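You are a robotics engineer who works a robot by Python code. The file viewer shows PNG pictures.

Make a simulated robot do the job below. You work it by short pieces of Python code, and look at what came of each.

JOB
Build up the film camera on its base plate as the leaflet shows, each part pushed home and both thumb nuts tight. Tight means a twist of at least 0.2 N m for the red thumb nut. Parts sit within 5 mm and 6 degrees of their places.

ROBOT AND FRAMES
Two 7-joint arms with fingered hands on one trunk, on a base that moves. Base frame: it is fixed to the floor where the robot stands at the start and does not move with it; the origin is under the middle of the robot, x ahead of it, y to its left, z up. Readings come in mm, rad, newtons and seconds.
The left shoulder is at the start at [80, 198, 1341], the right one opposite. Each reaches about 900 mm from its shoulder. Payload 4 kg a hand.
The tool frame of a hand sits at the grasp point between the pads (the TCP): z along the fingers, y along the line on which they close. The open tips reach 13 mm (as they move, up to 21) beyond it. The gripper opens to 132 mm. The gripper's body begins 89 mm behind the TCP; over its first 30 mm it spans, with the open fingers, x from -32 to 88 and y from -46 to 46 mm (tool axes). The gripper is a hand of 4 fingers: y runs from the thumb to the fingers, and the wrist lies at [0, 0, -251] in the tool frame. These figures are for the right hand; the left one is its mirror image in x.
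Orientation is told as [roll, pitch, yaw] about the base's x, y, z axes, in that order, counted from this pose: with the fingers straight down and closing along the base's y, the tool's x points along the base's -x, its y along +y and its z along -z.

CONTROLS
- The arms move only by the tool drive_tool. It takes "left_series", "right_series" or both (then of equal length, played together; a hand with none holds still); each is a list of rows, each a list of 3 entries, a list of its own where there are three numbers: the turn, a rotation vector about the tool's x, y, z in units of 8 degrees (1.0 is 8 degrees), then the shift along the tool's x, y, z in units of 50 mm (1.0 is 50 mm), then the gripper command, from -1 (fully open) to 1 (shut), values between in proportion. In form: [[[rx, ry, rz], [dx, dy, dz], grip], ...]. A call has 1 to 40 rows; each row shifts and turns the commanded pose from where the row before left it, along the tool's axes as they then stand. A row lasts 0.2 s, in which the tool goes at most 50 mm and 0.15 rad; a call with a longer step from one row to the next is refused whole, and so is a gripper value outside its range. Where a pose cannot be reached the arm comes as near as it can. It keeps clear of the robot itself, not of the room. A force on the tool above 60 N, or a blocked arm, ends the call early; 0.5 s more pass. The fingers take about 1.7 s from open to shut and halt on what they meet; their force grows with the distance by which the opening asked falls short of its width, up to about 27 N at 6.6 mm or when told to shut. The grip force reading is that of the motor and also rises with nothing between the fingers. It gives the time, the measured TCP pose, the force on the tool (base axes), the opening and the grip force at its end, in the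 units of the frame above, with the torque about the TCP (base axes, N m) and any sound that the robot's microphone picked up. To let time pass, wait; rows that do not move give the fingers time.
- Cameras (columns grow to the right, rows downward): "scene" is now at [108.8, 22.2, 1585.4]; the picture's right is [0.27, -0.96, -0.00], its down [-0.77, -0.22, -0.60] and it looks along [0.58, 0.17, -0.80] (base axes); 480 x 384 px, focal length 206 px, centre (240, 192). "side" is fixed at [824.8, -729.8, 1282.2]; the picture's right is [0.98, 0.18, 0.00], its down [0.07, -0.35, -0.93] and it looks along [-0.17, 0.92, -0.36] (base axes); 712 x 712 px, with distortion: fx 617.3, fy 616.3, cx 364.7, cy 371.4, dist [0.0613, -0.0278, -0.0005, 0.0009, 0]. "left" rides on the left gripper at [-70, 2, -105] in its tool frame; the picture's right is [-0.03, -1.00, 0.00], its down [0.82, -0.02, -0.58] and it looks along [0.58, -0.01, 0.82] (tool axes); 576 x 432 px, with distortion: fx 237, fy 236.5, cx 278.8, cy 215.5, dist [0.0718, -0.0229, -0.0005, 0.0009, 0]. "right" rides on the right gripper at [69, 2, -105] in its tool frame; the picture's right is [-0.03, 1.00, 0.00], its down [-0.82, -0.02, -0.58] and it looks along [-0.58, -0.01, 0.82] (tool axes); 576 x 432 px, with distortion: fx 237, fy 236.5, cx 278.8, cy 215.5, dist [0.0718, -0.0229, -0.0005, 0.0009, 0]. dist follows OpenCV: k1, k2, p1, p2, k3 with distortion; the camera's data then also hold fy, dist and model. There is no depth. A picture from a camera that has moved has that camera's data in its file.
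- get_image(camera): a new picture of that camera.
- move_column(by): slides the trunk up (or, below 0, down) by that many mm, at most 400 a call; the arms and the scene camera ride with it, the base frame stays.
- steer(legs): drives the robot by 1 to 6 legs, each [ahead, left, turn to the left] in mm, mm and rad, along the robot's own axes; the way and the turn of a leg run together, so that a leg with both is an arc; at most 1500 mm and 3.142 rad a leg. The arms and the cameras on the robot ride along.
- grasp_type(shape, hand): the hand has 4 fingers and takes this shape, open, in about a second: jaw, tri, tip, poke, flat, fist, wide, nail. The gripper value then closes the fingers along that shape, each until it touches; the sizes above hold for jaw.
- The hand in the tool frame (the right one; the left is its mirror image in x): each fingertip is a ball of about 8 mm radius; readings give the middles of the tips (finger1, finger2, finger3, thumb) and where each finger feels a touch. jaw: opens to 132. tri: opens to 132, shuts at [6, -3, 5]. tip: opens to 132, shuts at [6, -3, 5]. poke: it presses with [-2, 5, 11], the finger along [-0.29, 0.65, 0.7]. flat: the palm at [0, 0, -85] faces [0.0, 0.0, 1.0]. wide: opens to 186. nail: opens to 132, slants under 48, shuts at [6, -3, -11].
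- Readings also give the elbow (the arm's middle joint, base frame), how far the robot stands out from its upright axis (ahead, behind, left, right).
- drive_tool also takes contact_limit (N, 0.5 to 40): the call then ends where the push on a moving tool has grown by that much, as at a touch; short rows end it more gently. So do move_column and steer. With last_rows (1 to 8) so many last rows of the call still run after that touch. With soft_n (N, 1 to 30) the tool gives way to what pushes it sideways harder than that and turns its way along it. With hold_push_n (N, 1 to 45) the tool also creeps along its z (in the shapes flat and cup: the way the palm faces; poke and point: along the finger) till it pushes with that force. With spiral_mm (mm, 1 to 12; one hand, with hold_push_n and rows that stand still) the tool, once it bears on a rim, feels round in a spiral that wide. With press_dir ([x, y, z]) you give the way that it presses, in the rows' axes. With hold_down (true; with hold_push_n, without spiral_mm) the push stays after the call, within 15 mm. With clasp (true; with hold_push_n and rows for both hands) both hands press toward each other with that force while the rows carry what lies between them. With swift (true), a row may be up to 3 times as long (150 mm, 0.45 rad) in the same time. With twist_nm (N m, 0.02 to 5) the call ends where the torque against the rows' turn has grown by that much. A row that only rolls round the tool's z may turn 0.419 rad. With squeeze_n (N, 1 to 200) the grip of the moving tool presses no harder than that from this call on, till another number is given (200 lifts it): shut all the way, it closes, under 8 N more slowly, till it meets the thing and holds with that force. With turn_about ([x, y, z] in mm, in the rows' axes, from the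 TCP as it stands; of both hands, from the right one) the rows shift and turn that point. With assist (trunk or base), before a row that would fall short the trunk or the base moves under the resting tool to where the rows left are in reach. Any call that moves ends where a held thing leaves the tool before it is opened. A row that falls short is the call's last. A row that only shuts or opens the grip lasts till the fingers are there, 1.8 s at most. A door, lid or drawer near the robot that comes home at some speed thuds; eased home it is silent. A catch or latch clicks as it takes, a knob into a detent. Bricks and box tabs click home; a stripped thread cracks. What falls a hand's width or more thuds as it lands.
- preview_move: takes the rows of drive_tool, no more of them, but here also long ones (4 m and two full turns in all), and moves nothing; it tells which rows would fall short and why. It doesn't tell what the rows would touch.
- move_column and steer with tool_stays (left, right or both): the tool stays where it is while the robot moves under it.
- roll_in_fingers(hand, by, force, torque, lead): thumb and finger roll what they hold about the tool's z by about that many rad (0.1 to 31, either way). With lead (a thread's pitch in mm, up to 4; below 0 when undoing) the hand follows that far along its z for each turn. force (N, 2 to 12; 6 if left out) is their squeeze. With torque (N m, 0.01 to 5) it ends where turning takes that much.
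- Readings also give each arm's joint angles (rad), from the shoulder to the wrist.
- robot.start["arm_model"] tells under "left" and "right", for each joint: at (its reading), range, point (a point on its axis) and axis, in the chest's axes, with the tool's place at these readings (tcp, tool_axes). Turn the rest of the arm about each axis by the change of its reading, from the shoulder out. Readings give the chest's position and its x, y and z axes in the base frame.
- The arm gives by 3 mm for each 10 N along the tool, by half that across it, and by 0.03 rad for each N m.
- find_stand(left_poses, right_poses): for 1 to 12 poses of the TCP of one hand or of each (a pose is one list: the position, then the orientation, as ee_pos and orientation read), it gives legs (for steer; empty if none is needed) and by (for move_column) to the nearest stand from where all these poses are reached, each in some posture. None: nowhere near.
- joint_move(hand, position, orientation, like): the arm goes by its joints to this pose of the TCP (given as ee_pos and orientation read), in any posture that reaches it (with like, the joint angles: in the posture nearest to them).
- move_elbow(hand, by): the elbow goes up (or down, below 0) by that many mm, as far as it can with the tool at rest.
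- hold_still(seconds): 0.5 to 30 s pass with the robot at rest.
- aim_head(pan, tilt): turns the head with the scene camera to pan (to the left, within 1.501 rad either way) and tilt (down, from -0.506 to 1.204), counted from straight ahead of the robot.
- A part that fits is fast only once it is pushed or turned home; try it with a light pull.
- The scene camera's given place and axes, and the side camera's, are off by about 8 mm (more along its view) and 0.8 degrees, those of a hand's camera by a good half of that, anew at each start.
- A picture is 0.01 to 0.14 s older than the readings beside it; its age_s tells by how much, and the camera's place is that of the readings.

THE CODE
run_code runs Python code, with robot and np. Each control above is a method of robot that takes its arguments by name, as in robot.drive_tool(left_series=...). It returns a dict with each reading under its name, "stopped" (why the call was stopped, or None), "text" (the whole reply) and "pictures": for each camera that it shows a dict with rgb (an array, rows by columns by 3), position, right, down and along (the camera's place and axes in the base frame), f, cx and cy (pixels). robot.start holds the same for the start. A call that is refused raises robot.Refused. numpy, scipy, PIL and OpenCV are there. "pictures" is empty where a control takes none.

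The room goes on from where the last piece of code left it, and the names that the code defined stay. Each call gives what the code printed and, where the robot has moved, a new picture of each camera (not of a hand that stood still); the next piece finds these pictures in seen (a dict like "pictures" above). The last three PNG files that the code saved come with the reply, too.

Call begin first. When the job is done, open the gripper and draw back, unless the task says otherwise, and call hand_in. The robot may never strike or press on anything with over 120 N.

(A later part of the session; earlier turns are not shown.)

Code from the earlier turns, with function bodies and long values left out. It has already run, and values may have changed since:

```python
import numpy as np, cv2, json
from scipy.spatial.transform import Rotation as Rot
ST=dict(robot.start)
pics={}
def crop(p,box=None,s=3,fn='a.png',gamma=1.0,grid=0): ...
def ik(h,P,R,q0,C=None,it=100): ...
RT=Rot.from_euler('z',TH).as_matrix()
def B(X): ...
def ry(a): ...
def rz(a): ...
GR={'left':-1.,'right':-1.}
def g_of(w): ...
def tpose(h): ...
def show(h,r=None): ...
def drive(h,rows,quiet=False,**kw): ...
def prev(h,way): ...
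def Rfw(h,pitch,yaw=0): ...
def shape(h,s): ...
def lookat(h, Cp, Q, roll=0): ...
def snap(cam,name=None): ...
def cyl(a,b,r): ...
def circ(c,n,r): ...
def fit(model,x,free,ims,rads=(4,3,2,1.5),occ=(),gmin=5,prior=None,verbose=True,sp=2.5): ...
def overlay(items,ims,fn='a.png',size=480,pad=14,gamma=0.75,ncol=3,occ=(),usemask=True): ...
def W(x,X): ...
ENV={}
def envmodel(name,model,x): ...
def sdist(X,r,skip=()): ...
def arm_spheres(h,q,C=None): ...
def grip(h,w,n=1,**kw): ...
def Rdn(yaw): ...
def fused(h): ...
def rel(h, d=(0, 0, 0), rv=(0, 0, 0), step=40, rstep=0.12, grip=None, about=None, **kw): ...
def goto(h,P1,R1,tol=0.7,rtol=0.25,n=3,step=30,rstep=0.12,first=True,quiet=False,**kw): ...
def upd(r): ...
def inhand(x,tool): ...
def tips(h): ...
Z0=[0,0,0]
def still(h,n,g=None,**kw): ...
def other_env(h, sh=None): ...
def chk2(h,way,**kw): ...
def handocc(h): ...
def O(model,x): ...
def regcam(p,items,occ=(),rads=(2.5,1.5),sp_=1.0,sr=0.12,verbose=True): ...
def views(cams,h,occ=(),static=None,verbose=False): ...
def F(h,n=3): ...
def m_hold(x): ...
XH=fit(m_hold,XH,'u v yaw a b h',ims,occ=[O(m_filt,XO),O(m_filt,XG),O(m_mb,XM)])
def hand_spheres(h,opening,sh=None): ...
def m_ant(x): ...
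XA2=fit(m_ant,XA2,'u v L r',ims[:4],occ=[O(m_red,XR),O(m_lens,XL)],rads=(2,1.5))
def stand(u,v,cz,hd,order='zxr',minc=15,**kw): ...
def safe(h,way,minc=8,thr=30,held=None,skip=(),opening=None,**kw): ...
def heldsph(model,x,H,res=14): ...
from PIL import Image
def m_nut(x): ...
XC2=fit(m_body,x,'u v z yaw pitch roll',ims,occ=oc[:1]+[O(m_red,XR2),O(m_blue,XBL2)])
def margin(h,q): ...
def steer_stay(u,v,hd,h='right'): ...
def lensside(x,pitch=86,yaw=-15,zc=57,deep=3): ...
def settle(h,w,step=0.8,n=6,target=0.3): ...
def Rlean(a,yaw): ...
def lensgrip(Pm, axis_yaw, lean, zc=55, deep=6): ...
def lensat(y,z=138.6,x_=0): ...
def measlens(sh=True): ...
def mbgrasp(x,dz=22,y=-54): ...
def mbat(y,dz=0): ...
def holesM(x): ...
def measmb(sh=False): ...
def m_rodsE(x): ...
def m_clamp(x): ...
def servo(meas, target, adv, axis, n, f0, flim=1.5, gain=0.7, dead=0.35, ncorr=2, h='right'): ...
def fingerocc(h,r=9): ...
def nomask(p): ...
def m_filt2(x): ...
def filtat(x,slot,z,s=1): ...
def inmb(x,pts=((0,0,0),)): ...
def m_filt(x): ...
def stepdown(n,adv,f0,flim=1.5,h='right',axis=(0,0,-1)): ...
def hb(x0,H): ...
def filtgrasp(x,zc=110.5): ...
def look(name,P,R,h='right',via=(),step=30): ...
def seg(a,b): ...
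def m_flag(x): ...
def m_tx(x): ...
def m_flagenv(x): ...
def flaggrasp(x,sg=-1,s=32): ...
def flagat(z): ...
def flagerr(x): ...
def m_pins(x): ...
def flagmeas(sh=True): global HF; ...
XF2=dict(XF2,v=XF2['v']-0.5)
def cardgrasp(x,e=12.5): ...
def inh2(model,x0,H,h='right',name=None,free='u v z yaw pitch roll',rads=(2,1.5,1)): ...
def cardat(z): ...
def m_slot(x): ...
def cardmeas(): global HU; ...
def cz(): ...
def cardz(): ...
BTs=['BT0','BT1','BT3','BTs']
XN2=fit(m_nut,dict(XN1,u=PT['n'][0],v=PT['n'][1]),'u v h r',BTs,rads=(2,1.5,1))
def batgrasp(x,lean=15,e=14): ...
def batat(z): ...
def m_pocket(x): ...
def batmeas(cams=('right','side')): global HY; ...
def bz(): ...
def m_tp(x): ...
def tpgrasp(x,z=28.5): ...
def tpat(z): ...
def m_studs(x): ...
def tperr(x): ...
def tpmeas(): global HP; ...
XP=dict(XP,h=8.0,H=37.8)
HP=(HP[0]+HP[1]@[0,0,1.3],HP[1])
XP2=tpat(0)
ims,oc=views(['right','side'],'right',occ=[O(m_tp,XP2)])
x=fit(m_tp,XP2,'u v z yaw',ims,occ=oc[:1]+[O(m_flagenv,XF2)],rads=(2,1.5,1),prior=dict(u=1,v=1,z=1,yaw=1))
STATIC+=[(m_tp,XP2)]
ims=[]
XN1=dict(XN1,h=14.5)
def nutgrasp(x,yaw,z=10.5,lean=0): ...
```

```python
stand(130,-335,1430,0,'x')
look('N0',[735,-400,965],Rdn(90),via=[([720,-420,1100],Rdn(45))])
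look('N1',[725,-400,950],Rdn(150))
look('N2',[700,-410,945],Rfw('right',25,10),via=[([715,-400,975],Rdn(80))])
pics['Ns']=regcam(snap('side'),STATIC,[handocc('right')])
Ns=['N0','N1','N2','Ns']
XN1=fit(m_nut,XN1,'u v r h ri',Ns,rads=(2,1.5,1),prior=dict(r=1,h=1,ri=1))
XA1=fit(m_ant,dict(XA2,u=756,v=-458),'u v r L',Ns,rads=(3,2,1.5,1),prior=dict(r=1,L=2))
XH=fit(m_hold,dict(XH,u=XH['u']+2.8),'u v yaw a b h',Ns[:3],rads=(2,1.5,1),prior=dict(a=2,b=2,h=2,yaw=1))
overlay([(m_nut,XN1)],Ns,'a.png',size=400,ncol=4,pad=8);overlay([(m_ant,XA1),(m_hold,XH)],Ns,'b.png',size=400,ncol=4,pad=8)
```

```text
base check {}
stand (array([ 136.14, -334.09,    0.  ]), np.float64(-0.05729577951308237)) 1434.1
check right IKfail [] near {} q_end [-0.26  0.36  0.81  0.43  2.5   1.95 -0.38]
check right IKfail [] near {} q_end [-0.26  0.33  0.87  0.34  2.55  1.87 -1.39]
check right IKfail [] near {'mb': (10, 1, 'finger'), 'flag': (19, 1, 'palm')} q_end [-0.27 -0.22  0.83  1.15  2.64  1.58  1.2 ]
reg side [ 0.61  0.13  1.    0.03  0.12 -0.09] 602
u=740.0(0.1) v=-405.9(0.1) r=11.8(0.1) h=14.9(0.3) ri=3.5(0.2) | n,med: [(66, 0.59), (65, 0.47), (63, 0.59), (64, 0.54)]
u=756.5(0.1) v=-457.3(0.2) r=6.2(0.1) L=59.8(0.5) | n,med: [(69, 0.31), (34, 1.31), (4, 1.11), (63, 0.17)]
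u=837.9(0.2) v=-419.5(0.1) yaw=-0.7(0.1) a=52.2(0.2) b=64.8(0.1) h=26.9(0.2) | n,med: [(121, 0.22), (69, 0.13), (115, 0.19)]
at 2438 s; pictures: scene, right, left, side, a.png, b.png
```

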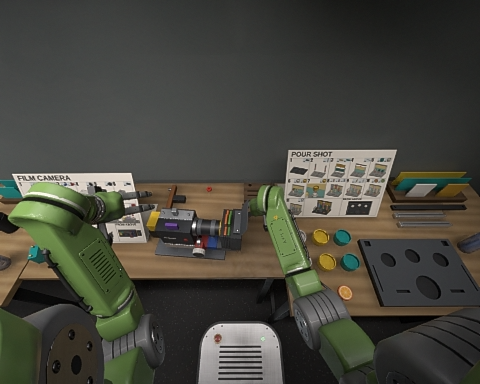

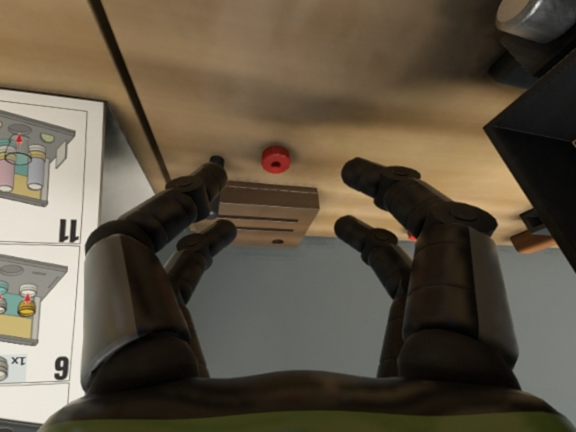

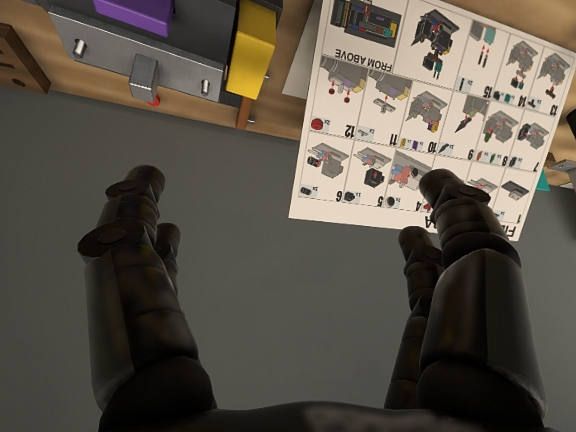

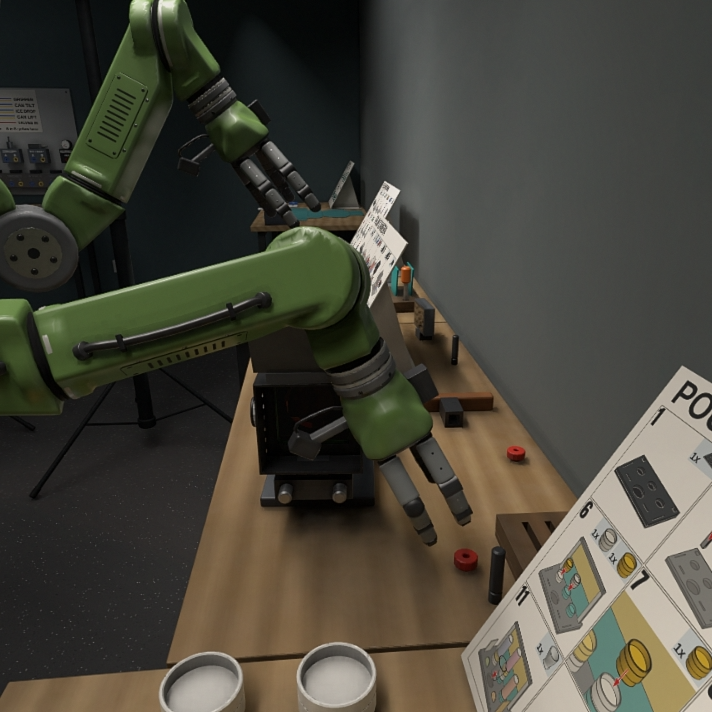

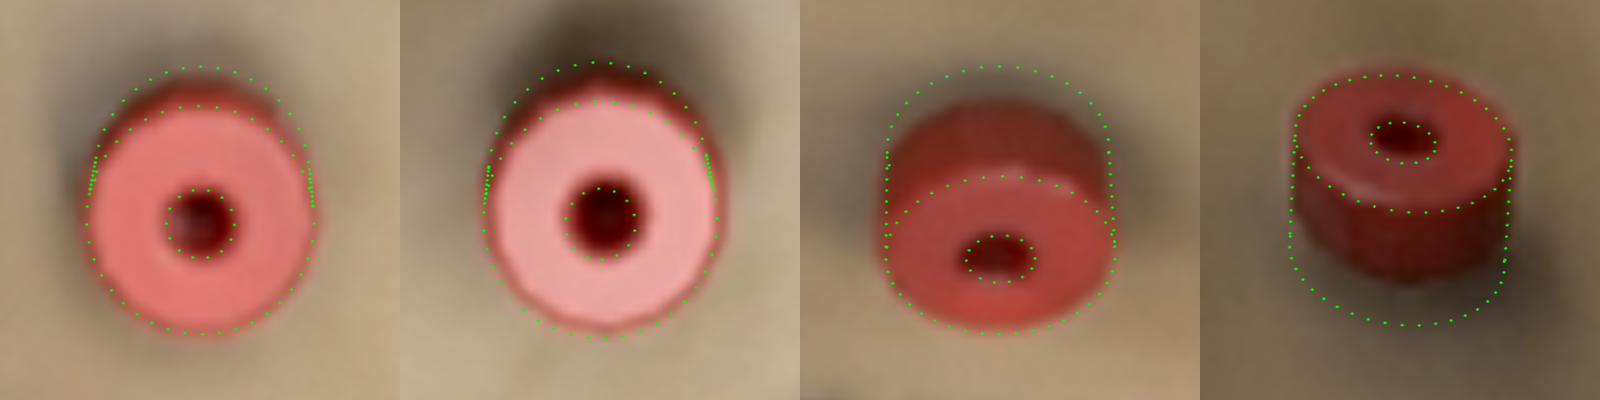

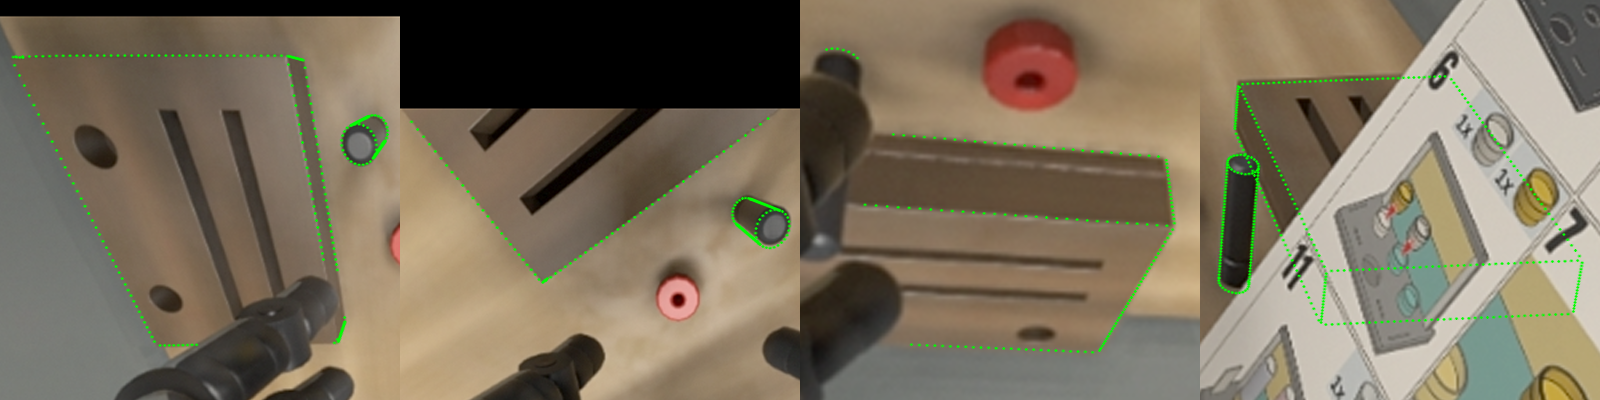

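```python
def m_nut(x): return [cyl([0,0,x.get('z0',5.5)],[0,0,x['h']],x['r']),circ([0,0,x['h']],[0,0,1],x['ri'])]
XN1=fit(m_nut,dict(XN1,z0=5.5,h=15.3),'u v r h z0 ri',Ns,rads=(2,1.5,1),prior=dict(r=1,h=1,ri=1,z0=2))
XN2=dict(XN1,u=XN2['u'],v=XN2['v']);XN2=fit(m_nut,XN2,'u v',BTs,rads=(2,1.5,1))
envmodel('holder',m_hold,XH);envmodel('ant1',m_ant,XA1)
safe('right',[([715,-400,990],Rdn(30)),([725,-400,970],Rdn(145))],step=25,quiet=True)
for yaw in (125,135,145,155,165):
    Pg,Rg=nutgrasp(XN1,yaw,11);print(yaw,Pg);chk2('right',[(Pg+[0,0,80],Rg),(Pg,Rg)],opening=33,skip=('table','nut1','apron','legR'),thr=40)
```

```text
u=739.9(0.1) v=-406.0(0.1) r=12.0(0.1) h=14.9(0.3) z0=5.3(0.5) ri=3.5(0.2) | n,med: [(64, 0.38), (58, 0.59), (64, 0.42), (65, 0.49)]
u=863.2(0.2) v=-186.5(0.2) | n,med: [(47, 0.27), (63, 0.42), (64, 0.3), (65, 0.37)]
check right IKfail [] near {'mb': (10, 0, 'finger'), 'flag': (15, 0, 'palm')} q_end [-0.26  0.31  0.97  0.29  2.53  1.91 -1.32]
125 [ 729.61 -391.24  875.5 ]
check right IKfail [] near {'ant1': (35, 1, 'finger'), 'holder': (6, 1, 'finger'), 'flag': (18, 1, 'arm')} q_end [-0.27  0.49  0.54  0.33  2.66  1.62 -0.83]
135 [ 727.21 -393.26  875.5 ]
check right IKfail [] near {'ant1': (31, 1, 'finger'), 'holder': (10, 1, 'finger'), 'flag': (18, 1, 'arm')} q_end [-0.27  0.47  0.57  0.31  2.66  1.62 -1.  ]
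145 [ 725.19 -395.66  875.5 ]
check right IKfail [] near {'ant1': (25, 1, 'finger'), 'holder': (15, 1, 'finger'), 'flag': (19, 1, 'arm')} q_end [-0.27  0.45  0.61  0.3   2.66  1.62 -1.18]
155 [ 723.62 -398.38  875.5 ]
check right IKfail [] near {'ant1': (19, 1, 'finger'), 'holder': (21, 1, 'finger'), 'flag': (21, 1, 'arm')} q_end [-0.26  0.43  0.64  0.28  2.66  1.62 -1.36]
165 [ 722.55 -401.33  875.5 ]
check right IKfail [] near {'ant1': (12, 1, 'finger'), 'holder': (27, 1, 'finger'), 'flag': (23, 1, 'arm')} q_end [-0.26  0.42  0.66  0.27  2.66  1.61 -1.53]
at 2443 s; pictures: scene, right, side
```

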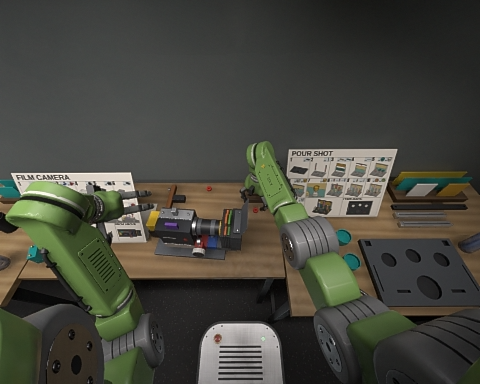

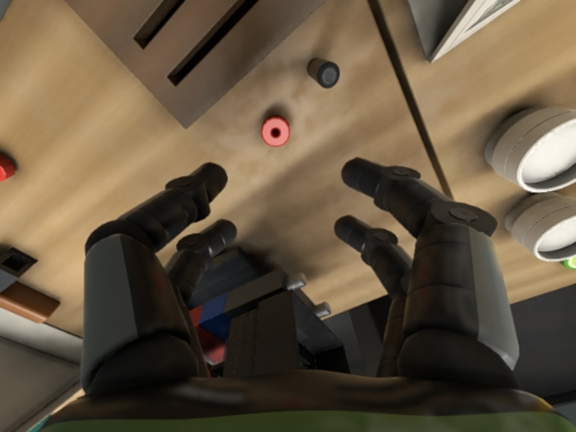

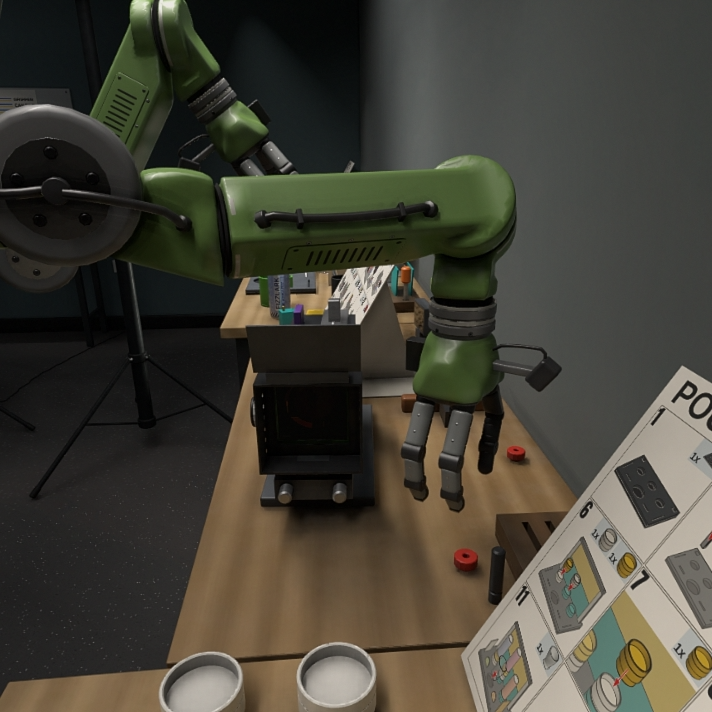

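```python
grip('right',33,n=2,quiet=True)
Pg,Rg=nutgrasp(XN1,152,11.5)
safe('right',[(Pg+[0,0,30],Rg)],step=15,quiet=True);goto('right',Pg+[0,0,14],Rg,n=1,step=5)
p=snap('right');x=fit(m_nut,XN1,'u v',[nomask(p)],rads=(2,1.5,1));P,R=fused('right');print(R.T@(W(x,[0,0,11])-P))
XN1=dict(XN1,u=(x['u']+XN1['u'])/2,v=(x['v']+XN1['v'])/2);Pg,Rg=nutgrasp(XN1,152,11.5)
goto('right',Pg,Rg,n=1,step=3,contact_limit=2.5);tips('right')
p=snap('right');sd=snap('side');x=fit(m_nut,XN1,'u v',[nomask(p)],rads=(2,1.5,1));P,R=fused('right');print(R.T@(W(x,[0,0,11])-P))
crop(p,(200,130,370,230),6,'a.png',gamma=0.8);crop(sd,(400,480,520,600),6,'b.png',gamma=0.7)
```

```text
check right IKfail [] near {'ant1': (21, 0, 'finger'), 'holder': (29, 0, 'finger'), 'nut1': (20, 0, 'finger')} q_end [-0.26  0.37  0.76  0.3   2.61  1.72 -1.35]
right at [ 725.25 -397.23  889.69] err [-1.21 -0.3   0.31] [0.07 0.35 0.42] F [-0.04  0.22 -0.6 ] q [-0.26  0.4   0.69  0.31  2.63  1.67 -1.32] chestz 1429.6
u=740.0(0.2) v=-405.7(0.2) | n,med: [(46, 0.52)]
[16.91  0.46 19.29]
right at [ 724.59 -398.04  876.55] err [-0.5   0.64 -0.55] [-0.17 -0.1  -0.15] F [ 0.44  0.08 -0.5 ] q [-0.26  0.43  0.63  0.3   2.66  1.63 -1.31] chestz 1429.6
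tips [[17.7, 23.3, 4.7], [-18.2, 24.3, 5.0], [-18.2, -24.2, 4.7], [19.2, -23.4, 5.1]] touch None
u=740.6(0.2) v=-406.5(0.2) | n,med: [(44, 0.28)]
[18.15 -0.01  6.  ]
at 2452 s; pictures: scene, right, side, a.png, b.png
```

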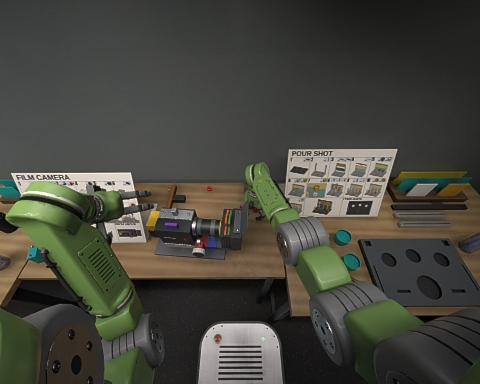

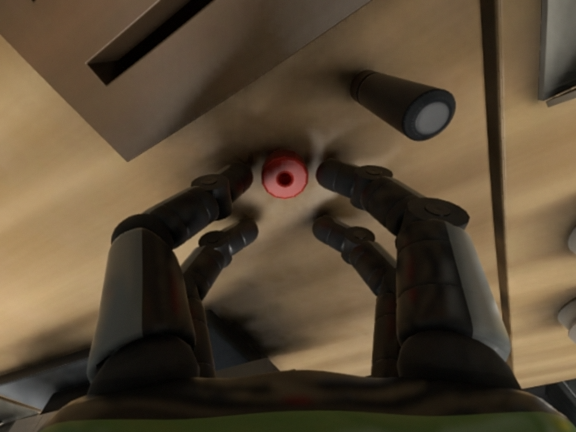

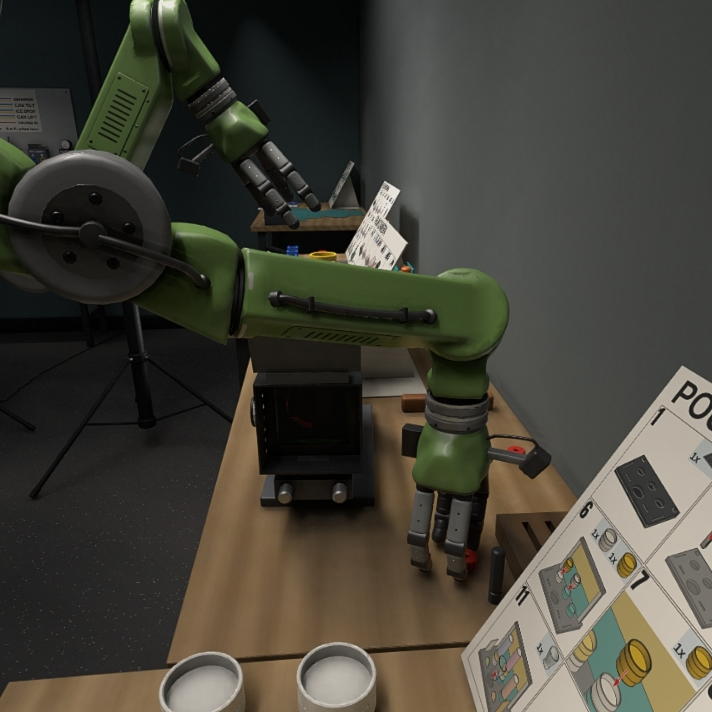

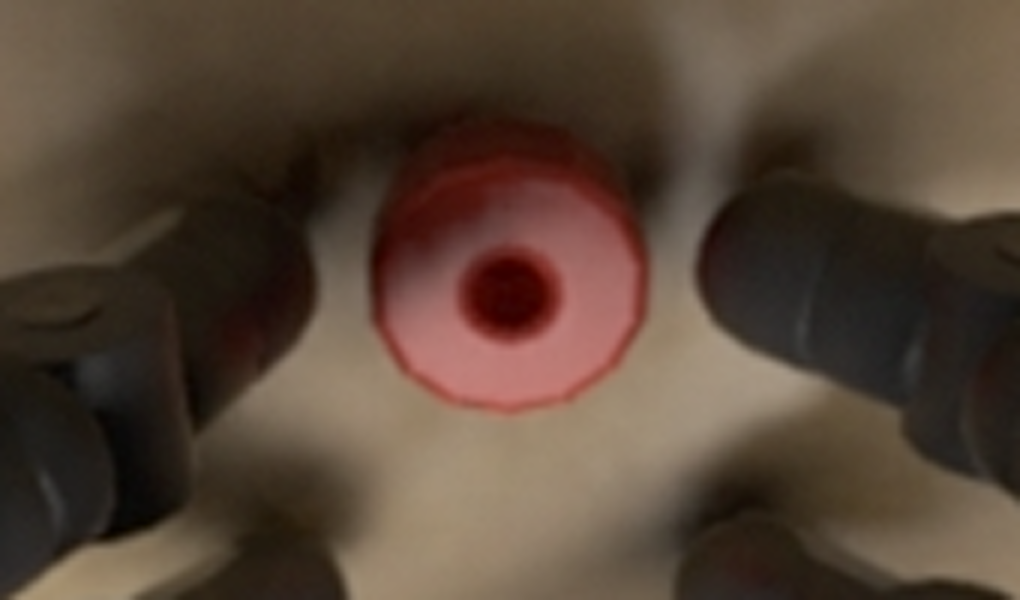

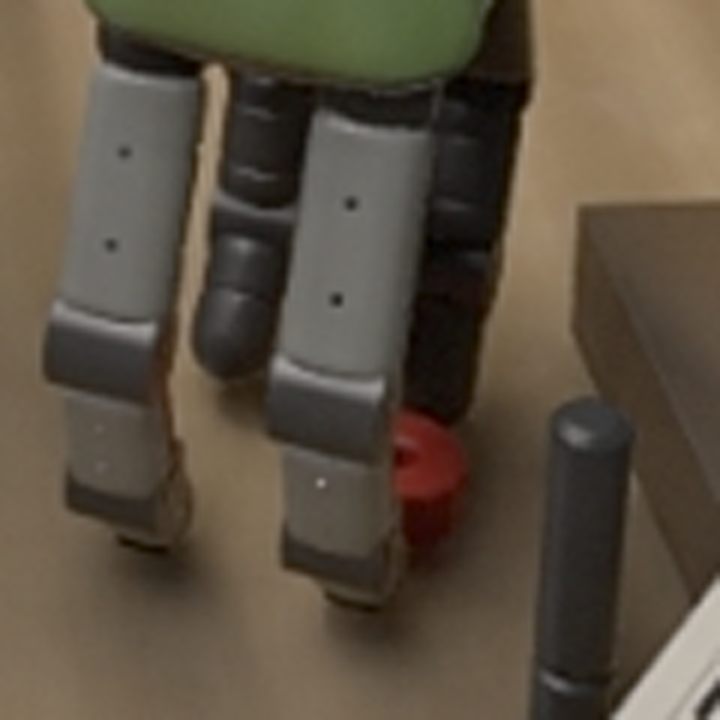

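```python
rel('right',[0,0,-1],quiet=True)
r=grip('right',None,n=2,squeeze_n=6);tips('right')
a=snap('right')
P0,R0_=tpose('right')
r=upd(robot.roll_in_fingers(hand='right',by=0.3,force=6));print('\n'.join(l for l in r['text'].split('\n') if not l.startswith(('left','chest','robot','head','stands','trunk'))))
P1,R1_=tpose('right');print('moved',R0_.T@(P1-P0),np.degrees(Rot.from_matrix(R0_.T@R1_).as_rotvec()))
b=snap('right');Image.fromarray(np.hstack([crop(i,(220,130,350,230),6,None,gamma=0.8) for i in(a,b)])).save('a.png')
```

```text
right T-pos [ 724.44 -397.47  875.3 ] ori [ -0.06  -0.23 152.12] F [-0.32 -0.01  1.8 ] M [ 0.01 -0.   -0.03] open 13.6 gf 1.2 q [-0.26  0.44  0.62  0.3   2.66  1.62 -1.31] 
tips [[17.9, 18.6, 6.1], [-17.8, 9.0, 6.2], [-17.7, -8.6, 6.2], [18.6, -19.3, 5.9]] touch [[19.0, 12.2, 5.9], None, None, [17.3, -12.4, 6.2]]
t: 2459.0
right_ee_pos: [807.1, -182.9, 875.9]
right_orientation: [0.002, 0.0, 2.636]
right_force: [-0.2, -0.4, 0.5]
right_mean force: [-0.11, 0.25, -0.17]
right_wrist_torque: [-0.01, -0.01, 0.02]
right_opening: 21.4
right_grasp_force: 0.0
right_shape: tip
right_fingertips: [[18.0, 19.0, 4.6], [-17.7, 19.0, 4.7], [-17.8, -17.6, 4.9], [19.3, -19.5, 4.8]]
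right_joint angles: [-0.262, 0.445, 0.59, 0.34, 2.649, 1.642, -1.019]
right_elbow: [554.4, -334.9, 1222.8]
stops so far: 2
fingers rolled: 0.297
strokes: 1
moved [ 1.26 -0.78 -0.6 ] [-0.14  0.22 17.02]
at 2459 s; pictures: scene, right, side, a.png
```

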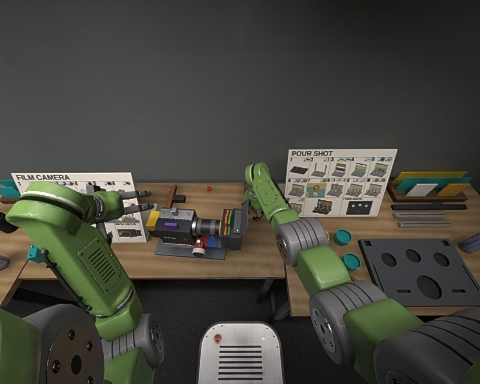

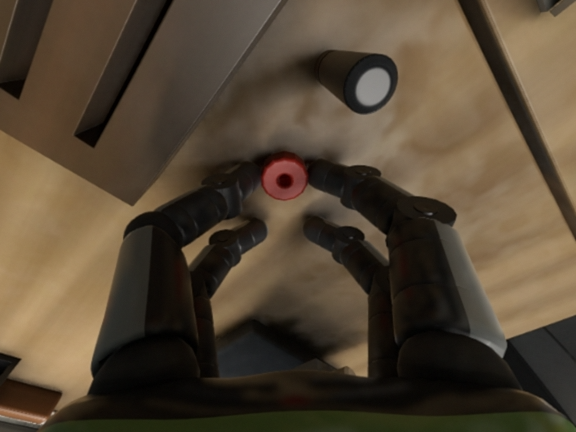

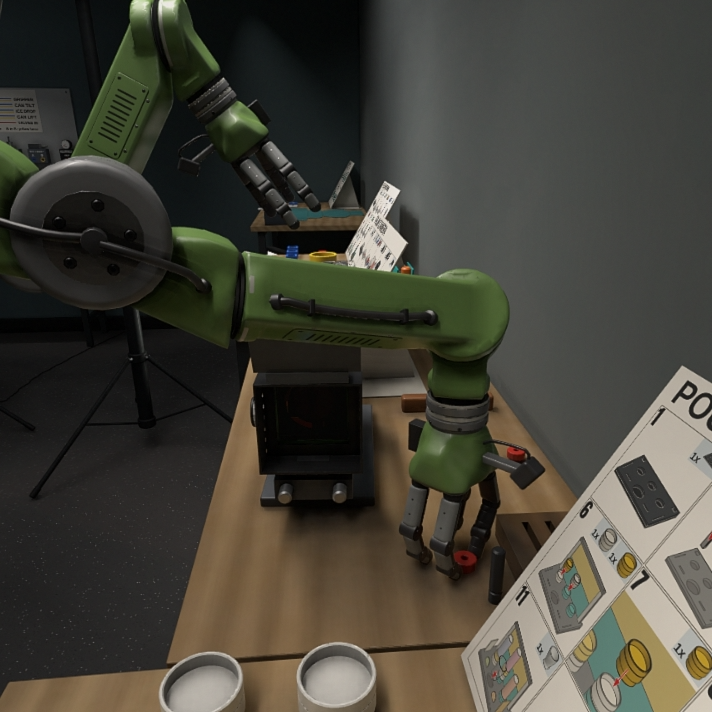

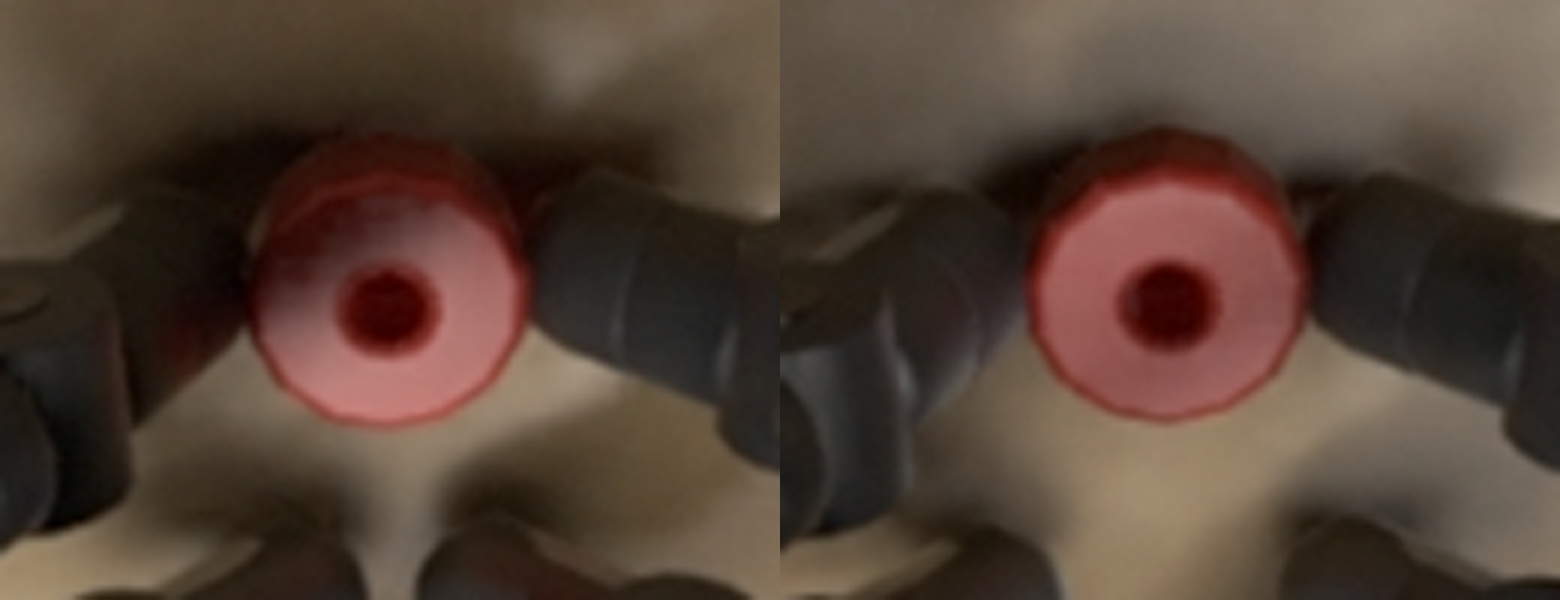

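```python
GR['right']=g_of(25);grip('right',30,n=2,quiet=True)
def nutin(x0,zc=11):
    p=nomask(snap('right'));x=fit(m_nut,x0,'u v',[p],rads=(3,2,1.5,1),verbose=False);P,R=p['tool'];c=R.T@(W(x,[0,0,zc])-P);print('nut in tool',c);return x,c,p
P,R=fused('right');c0=P+R@[18,0,5];x,c,p=nutin(dict(XN1,u=c0[0],v=c0[1]))
if abs(c[0]-18.2)>0.6 or abs(c[1])>1: rel('right',R@[c[0]-18.2,c[1],0],quiet=True);x,c,p=nutin(x)
XN1=x
r=grip('right',None,n=5,squeeze_n=7);tips('right')
HN=inhand(XN1,fused('right'));a=snap('right')
rel('right',[0,0,12],step=3,quiet=True)
rows=[[Z0,[0.08,0,0],1.],[Z0,[-0.08,0,0],1.],[Z0,[0,0,-0.16],1.],[Z0,[0,0,0.16],1.]]*3
drive('right',rows,quiet=True);still('right',15,quiet=True);tips('right');print(ST['right_grasp_force'])
b=snap('right');sd=snap('side');Image.fromarray(np.hstack([crop(i,(220,130,350,230),5,None,gamma=0.8) for i in(a,b)]+[crop(sd,(410,500,510,600),5,None,gamma=.7)])).save('a.png')
```

```text
nut in tool [17.84 -0.13  4.81]
right T-pos [ 725.89 -397.47  875.8 ] ori [  0.11   0.   135.1 ] F [1.08 0.52 0.2 ] M [-0.02  0.02  0.01] open 12.5 gf 7.0 q [-0.26  0.45  0.59  0.34  2.65  1.64 -1.02] 
tips [[17.0, 16.5, 5.2], [-17.5, 5.2, 4.3], [-18.4, -4.5, 5.3], [18.1, -17.4, 4.6]] touch [[18.4, 10.7, 5.1], None, None, [17.9, -12.3, 4.8]]
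tips [[17.0, 16.5, 5.2], [-17.5, 5.2, 4.3], [-18.4, -4.5, 5.3], [18.1, -17.4, 4.6]] touch [[18.4, 10.3, 4.3], None, None, [18.1, -11.5, 4.3]]
6.7
at 2469 s; pictures: scene, right, side, a.png
```

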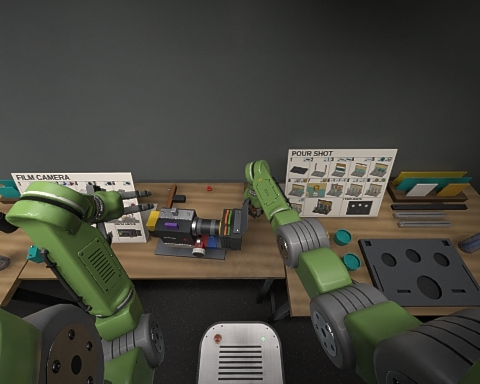

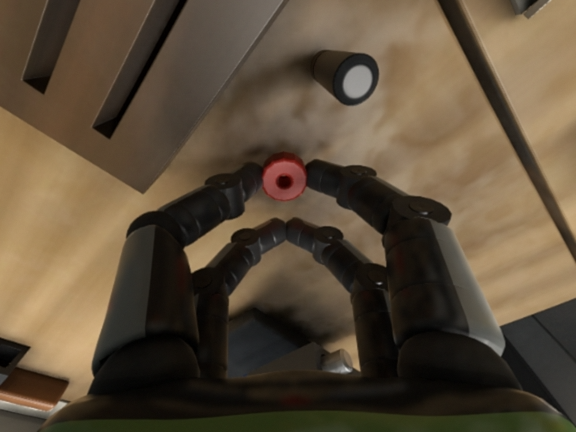

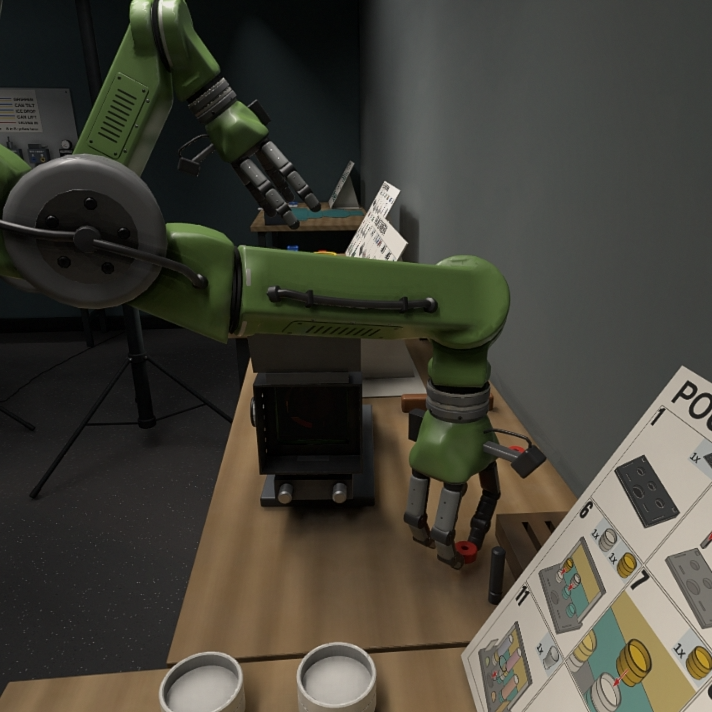

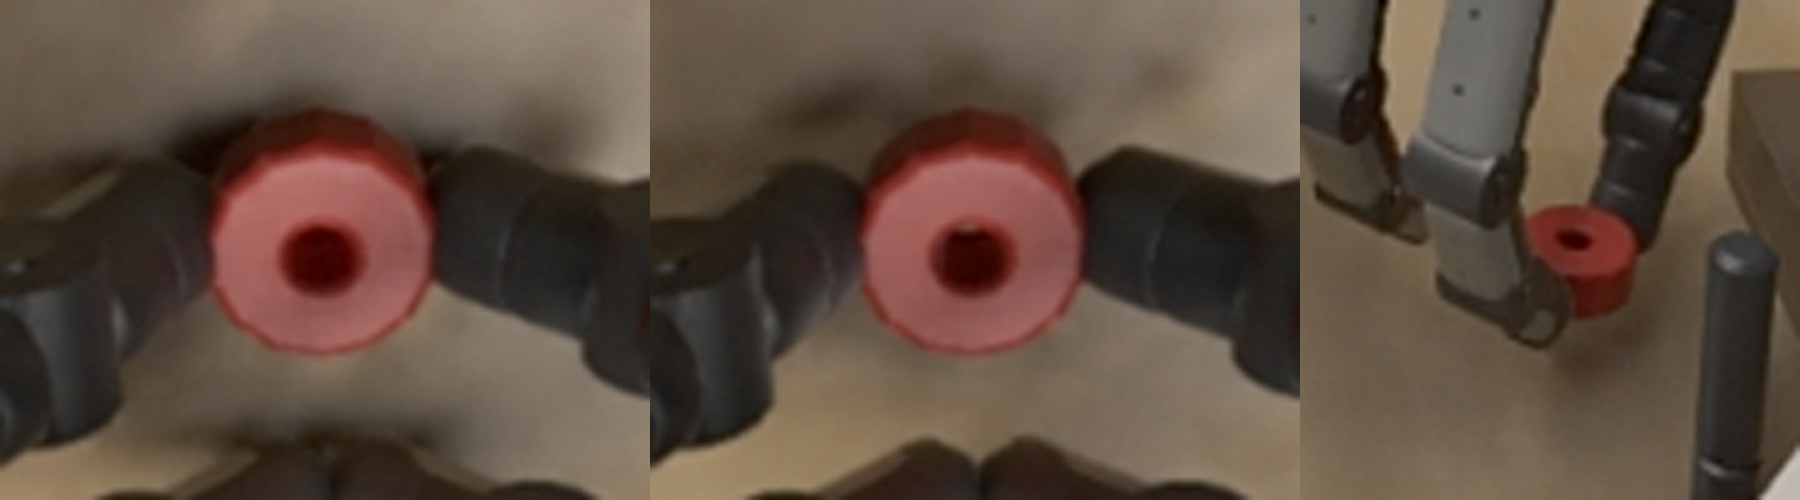

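```python
ENV.pop('nut1');hs=heldsph(m_nut,XN1,HN)
P,R=tpose('right')
safe('right',[(P+[0,0,100],R),([740,-400,1140],Rdn(110))],held=hs,step=20,quiet=True)
stand(10,-20,1430,0,'x',held={'right':hs});tips('right')
steer_stay(-35,40,0)
def stud(k,z=0): return W(XC2,[XC2['sx'],XC2[k],XC2['h']+z])
def nutat(k,z,yaw=0): p_=stud(k,8+z);return dict(XN1,u=p_[0],v=p_[1],z=p_[2],yaw=yaw,pitch=0,roll=0)
Ra=Rdn(140);Pa=stud('s2',8+12+14)-Ra@HN[0];print(Pa,HN[0])
safe('right',[(Pa+[0,0,25],Ra),(Pa,Ra)],held=hs,step=12,quiet=True);goto('right',Pa,Ra,n=1,first=False)
p=snap('right');sd=snap('side');crop(p,(200,110,370,230),6,'a.png',gamma=0.8);crop(sd,(300,250,380,335),10,'b.png',gamma=0.7)
```

```text
check right IKfail [] near {'table': (27, 0, 'finger'), 'holder': (28, 0, 'finger'), 'ant1': (28, 0, 'finger')} q_end [-0.25  0.47  1.19  0.23  2.22  2.42 -1.02]
base check {}
stand (array([  6.19, -21.32,   0.  ]), np.float64(0.0)) 1429.4
tips [[17.0, 16.5, 5.2], [-17.5, 5.2, 4.3], [-18.4, -4.5, 5.3], [18.1, -17.4, 4.6]] touch [[18.0, 11.5, 5.3], None, None, [17.9, -12.3, 5.0]]
base check {}
None (array([-31.55,  38.12,   0.  ]), np.float64(-0.05729577951308237)) [ 613.11  -82.11 1140.7 ]
[ 608.93  -56.13 1088.44] [17.84 -0.13 15.71]
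check right IKfail [] near {'body': (18, 1, 'finger'), 'topplate': (17, 1, 'finger')} q_end [-0.17  0.59  0.95  0.21  2.38  2.18 -1.46]
right at [ 607.81  -56.75 1088.29] err [1.12 0.62 0.15] [-0.07  0.08 -0.  ] F [0.59 0.25 0.3 ] q [-0.18  0.58  0.91  0.32  2.32  2.27 -1.52] chestz 1423.1
at 2480 s; pictures: scene, right, left, side, a.png, b.png
```

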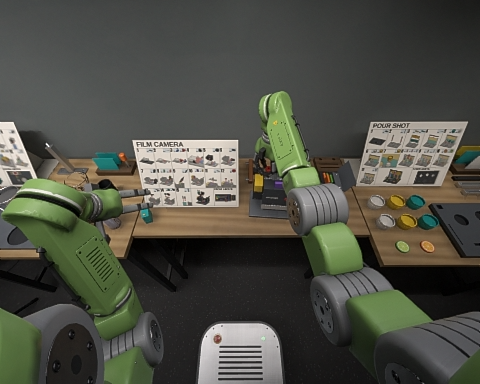

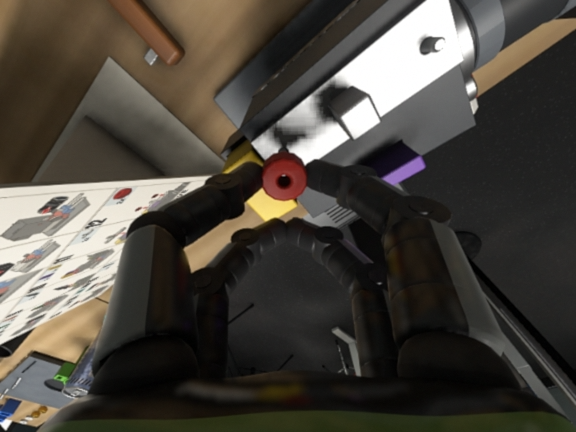

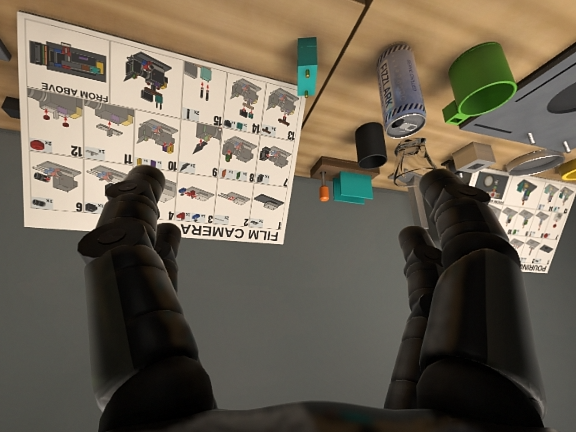

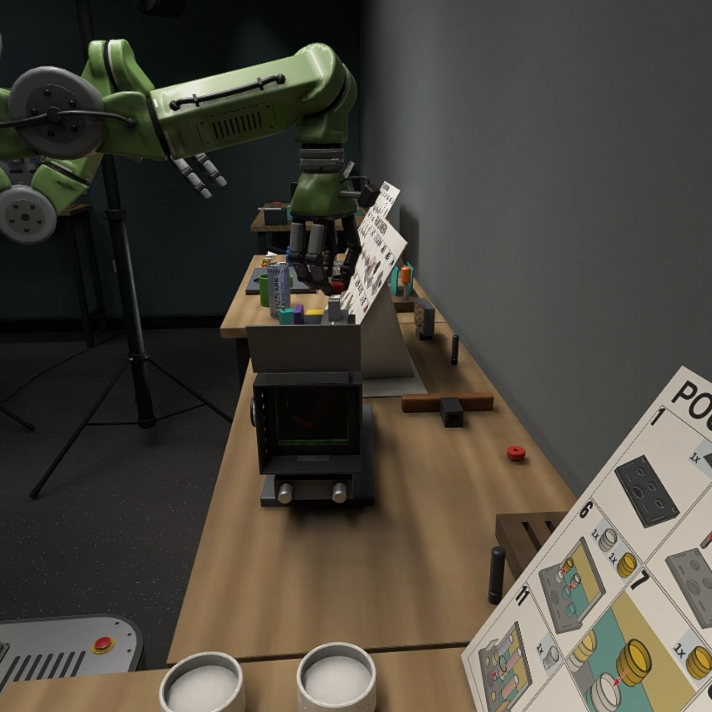

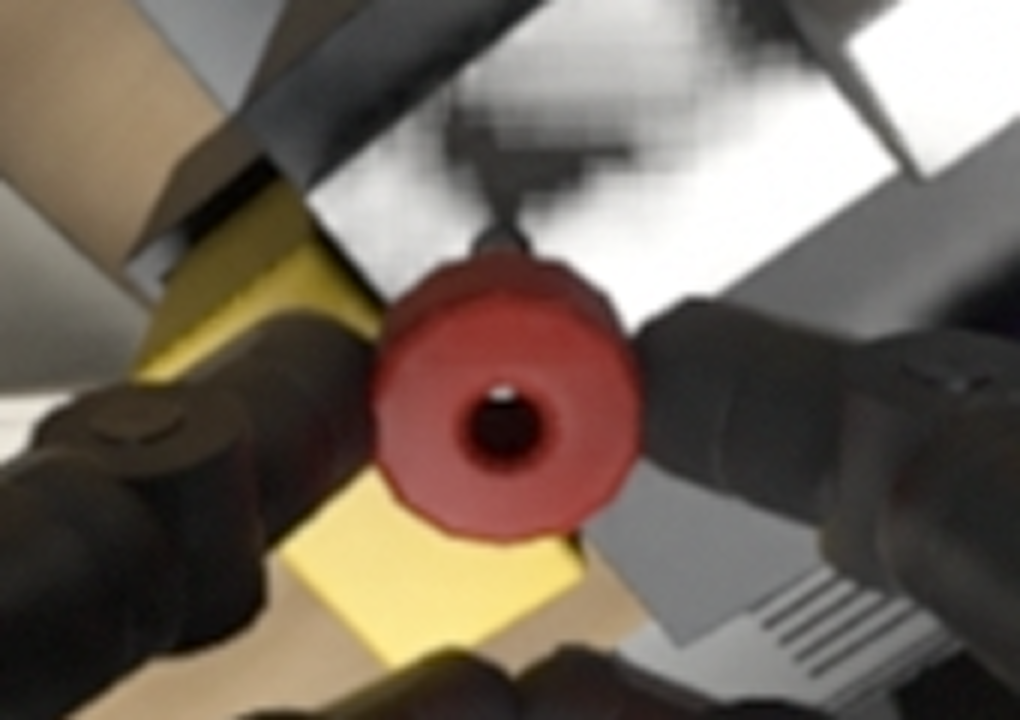

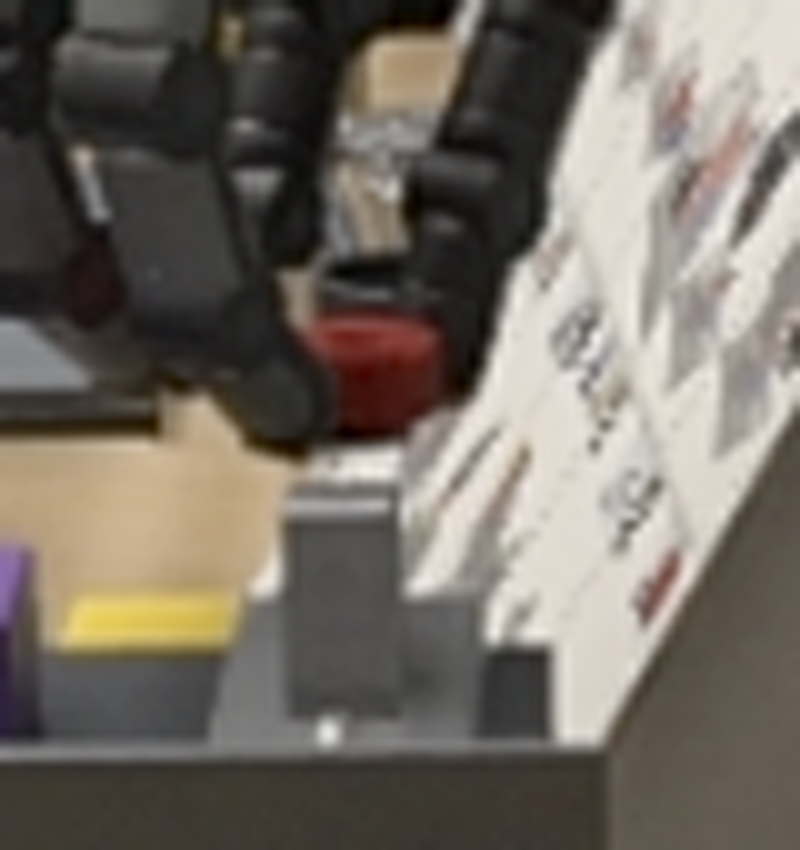

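```python
other_env('right')
res=[]
q0=np.array(ST['left_joint angles'])
for az in (150,135,120,105):
  for el in (5,15):
    for dist in (215,240):
      for roll in (0,-30,30,-60,60,180):
        tgt=stud('s2',20);Cp=tgt+dist*np.array([np.cos(np.radians(az))*np.cos(np.radians(el)),np.sin(np.radians(az))*np.cos(np.radians(el)),np.sin(np.radians(el))])
        Pl,Rl=lookat('left',Cp,tgt,roll)
        q,ep,er=ik('left',B(Pl),RT@Rl,q0,None,it=80)
        if ep>1 or er>0.01: continue
        HS=hand_spheres('left',132);A=arm_spheres('left',q,None);X=np.vstack([HS[:,:3]@Rl.T+Pl,A[:,:3]]);r=np.r_[HS[:,3],A[:,3]]
        D={k:round(v[0]) for k,v in sdist(X,r,()).items() if v[0]<70};res.append((min(list(D.values())+[70])+60*min(margin('left',q),0.3),az,el,dist,roll,D,q.round(2)))
ENV.pop('hand_right',None)
res.sort(key=lambda o:-o[0])
for o in res[:14]: print(o)
```

```text
(68.0, 150, 5, 240, 30, {'body': 53, 'card': 62, 'hand_right': 50}, array([-0.61,  0.01,  0.14,  1.95,  2.42,  1.46,  0.97]))
(62.0, 150, 5, 240, 60, {'body': 46, 'card': 60, 'battery': 65, 'hand_right': 44}, array([-0.78, -0.02,  0.14,  1.84,  1.98,  1.33,  0.94]))
(56.50256855126754, 150, 15, 240, 0, {'card': 64, 'battery': 69, 'hand_right': 46}, array([-0.41,  0.13,  0.25,  1.86,  2.69,  1.9 ,  0.96]))
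(52.0, 150, 15, 240, 30, {'body': 58, 'card': 62, 'hand_right': 34}, array([-0.6 ,  0.05,  0.37,  1.79,  2.3 ,  1.81,  0.74]))
(51.17718755694043, 135, 15, 240, 30, {'body': 61, 'hand_right': 39}, array([-0.39,  0.09,  0.32,  1.83,  2.66,  1.8 ,  0.41]))
(50.977079166752645, 135, 5, 240, 60, {'body': 46, 'battery': 60, 'hand_right': 34}, array([-0.52, -0.06,  0.08,  1.98,  2.58,  1.09,  0.54]))
(47.0, 150, 5, 215, 30, {'body': 30, 'card': 39, 'battery': 64, 'hand_right': 29}, array([-0.6 ,  0.08,  0.14,  1.87,  2.43,  1.43,  0.98]))
(39.0, 150, 5, 215, 60, {'body': 24, 'card': 35, 'battery': 49, 'hand_right': 21}, array([-0.76,  0.06,  0.13,  1.75,  2.  ,  1.29,  0.95]))
(38.8593077336219, 150, 15, 215, 0, {'body': 57, 'card': 42, 'battery': 53, 'hand_right': 30}, array([-0.41,  0.2 ,  0.22,  1.78,  2.71,  1.83,  0.99]))
(37.0, 150, 15, 215, 30, {'body': 36, 'card': 40, 'battery': 69, 'hand_right': 19}, array([-0.6 ,  0.13,  0.33,  1.71,  2.33,  1.76,  0.78]))
(37.0, 135, 15, 240, 60, {'body': 51, 'battery': 64, 'hand_right': 19}, array([-0.54, -0.02,  0.26,  1.9 ,  2.45,  1.45,  0.32]))
(34.46328820666257, 135, 15, 215, 30, {'body': 41, 'card': 48, 'battery': 61, 'hand_right': 23}, array([-0.41,  0.15,  0.29,  1.75,  2.67,  1.74,  0.46]))
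(28.0, 135, 5, 215, 60, {'body': 26, 'card': 48, 'battery': 42, 'hand_right': 10}, array([-0.54,  0.01,  0.08,  1.89,  2.56,  1.07,  0.57]))
(21.0, 150, 15, 240, 60, {'body': 52, 'card': 66, 'battery': 70, 'hand_right': 3}, array([-0.76, -0.  ,  0.35,  1.73,  1.99,  1.61,  0.63]))
at 2480 s; pictures: none, as the robot has not moved
```

```python
tgt=stud('s2',20);az,el,dist=143,8,255
Cp=tgt+dist*np.array([np.cos(np.radians(az))*np.cos(np.radians(el)),np.sin(np.radians(az))*np.cos(np.radians(el)),np.sin(np.radians(el))])
PlN,RlN=lookat('left',Cp,tgt,30)
Ra=Rdn(98);Pa=stud('s2',8+12+14)-Ra@HN[0]
safe('right',[(Pa,Ra)],held=hs,step=12,quiet=True);goto('right',Pa,Ra,n=1,first=False)
way=[([420,220,1130],Rfw('left',45,-15)),(PlN,RlN)]
r=prev('left',way)
if 'every row' in r['text']:
    safe('left',way,step=30,quiet=True,minc=25);still('left',2,quiet=True)
    pl=snap('left');crop(pl,(220,160,340,260),9,'b.png',gamma=0.7,grid=10)
```

```text
check right IKfail [] near {'body': (18, 0, 'finger'), 'topplate': (17, 0, 'finger')} q_end [-0.19  0.68  0.71  0.44  2.3   2.3  -0.8 ]
right at [ 620.28  -49.09 1089.28] err [-0.21 -0.76 -0.83] [0.11 0.06 0.05] F [ 0.04  0.51 -0.7 ] q [-0.18  0.67  0.72  0.45  2.29  2.32 -0.81] chestz 1423.1
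every row is in reach
left fingertips at the last pose, as now bent (base frame): [[461.0, 100.0, 1036.0], [480.0, 81.0, 1060.0], [538.0, 207.0, 1113.0], [520.0, 226.0, 1089.0]]
check left IKfail [] near {} q_end [-0.48 -0.06  0.27  1.96  2.6   1.55  0.72]
at 2488 s; pictures: scene, right, left, side, b.png
```

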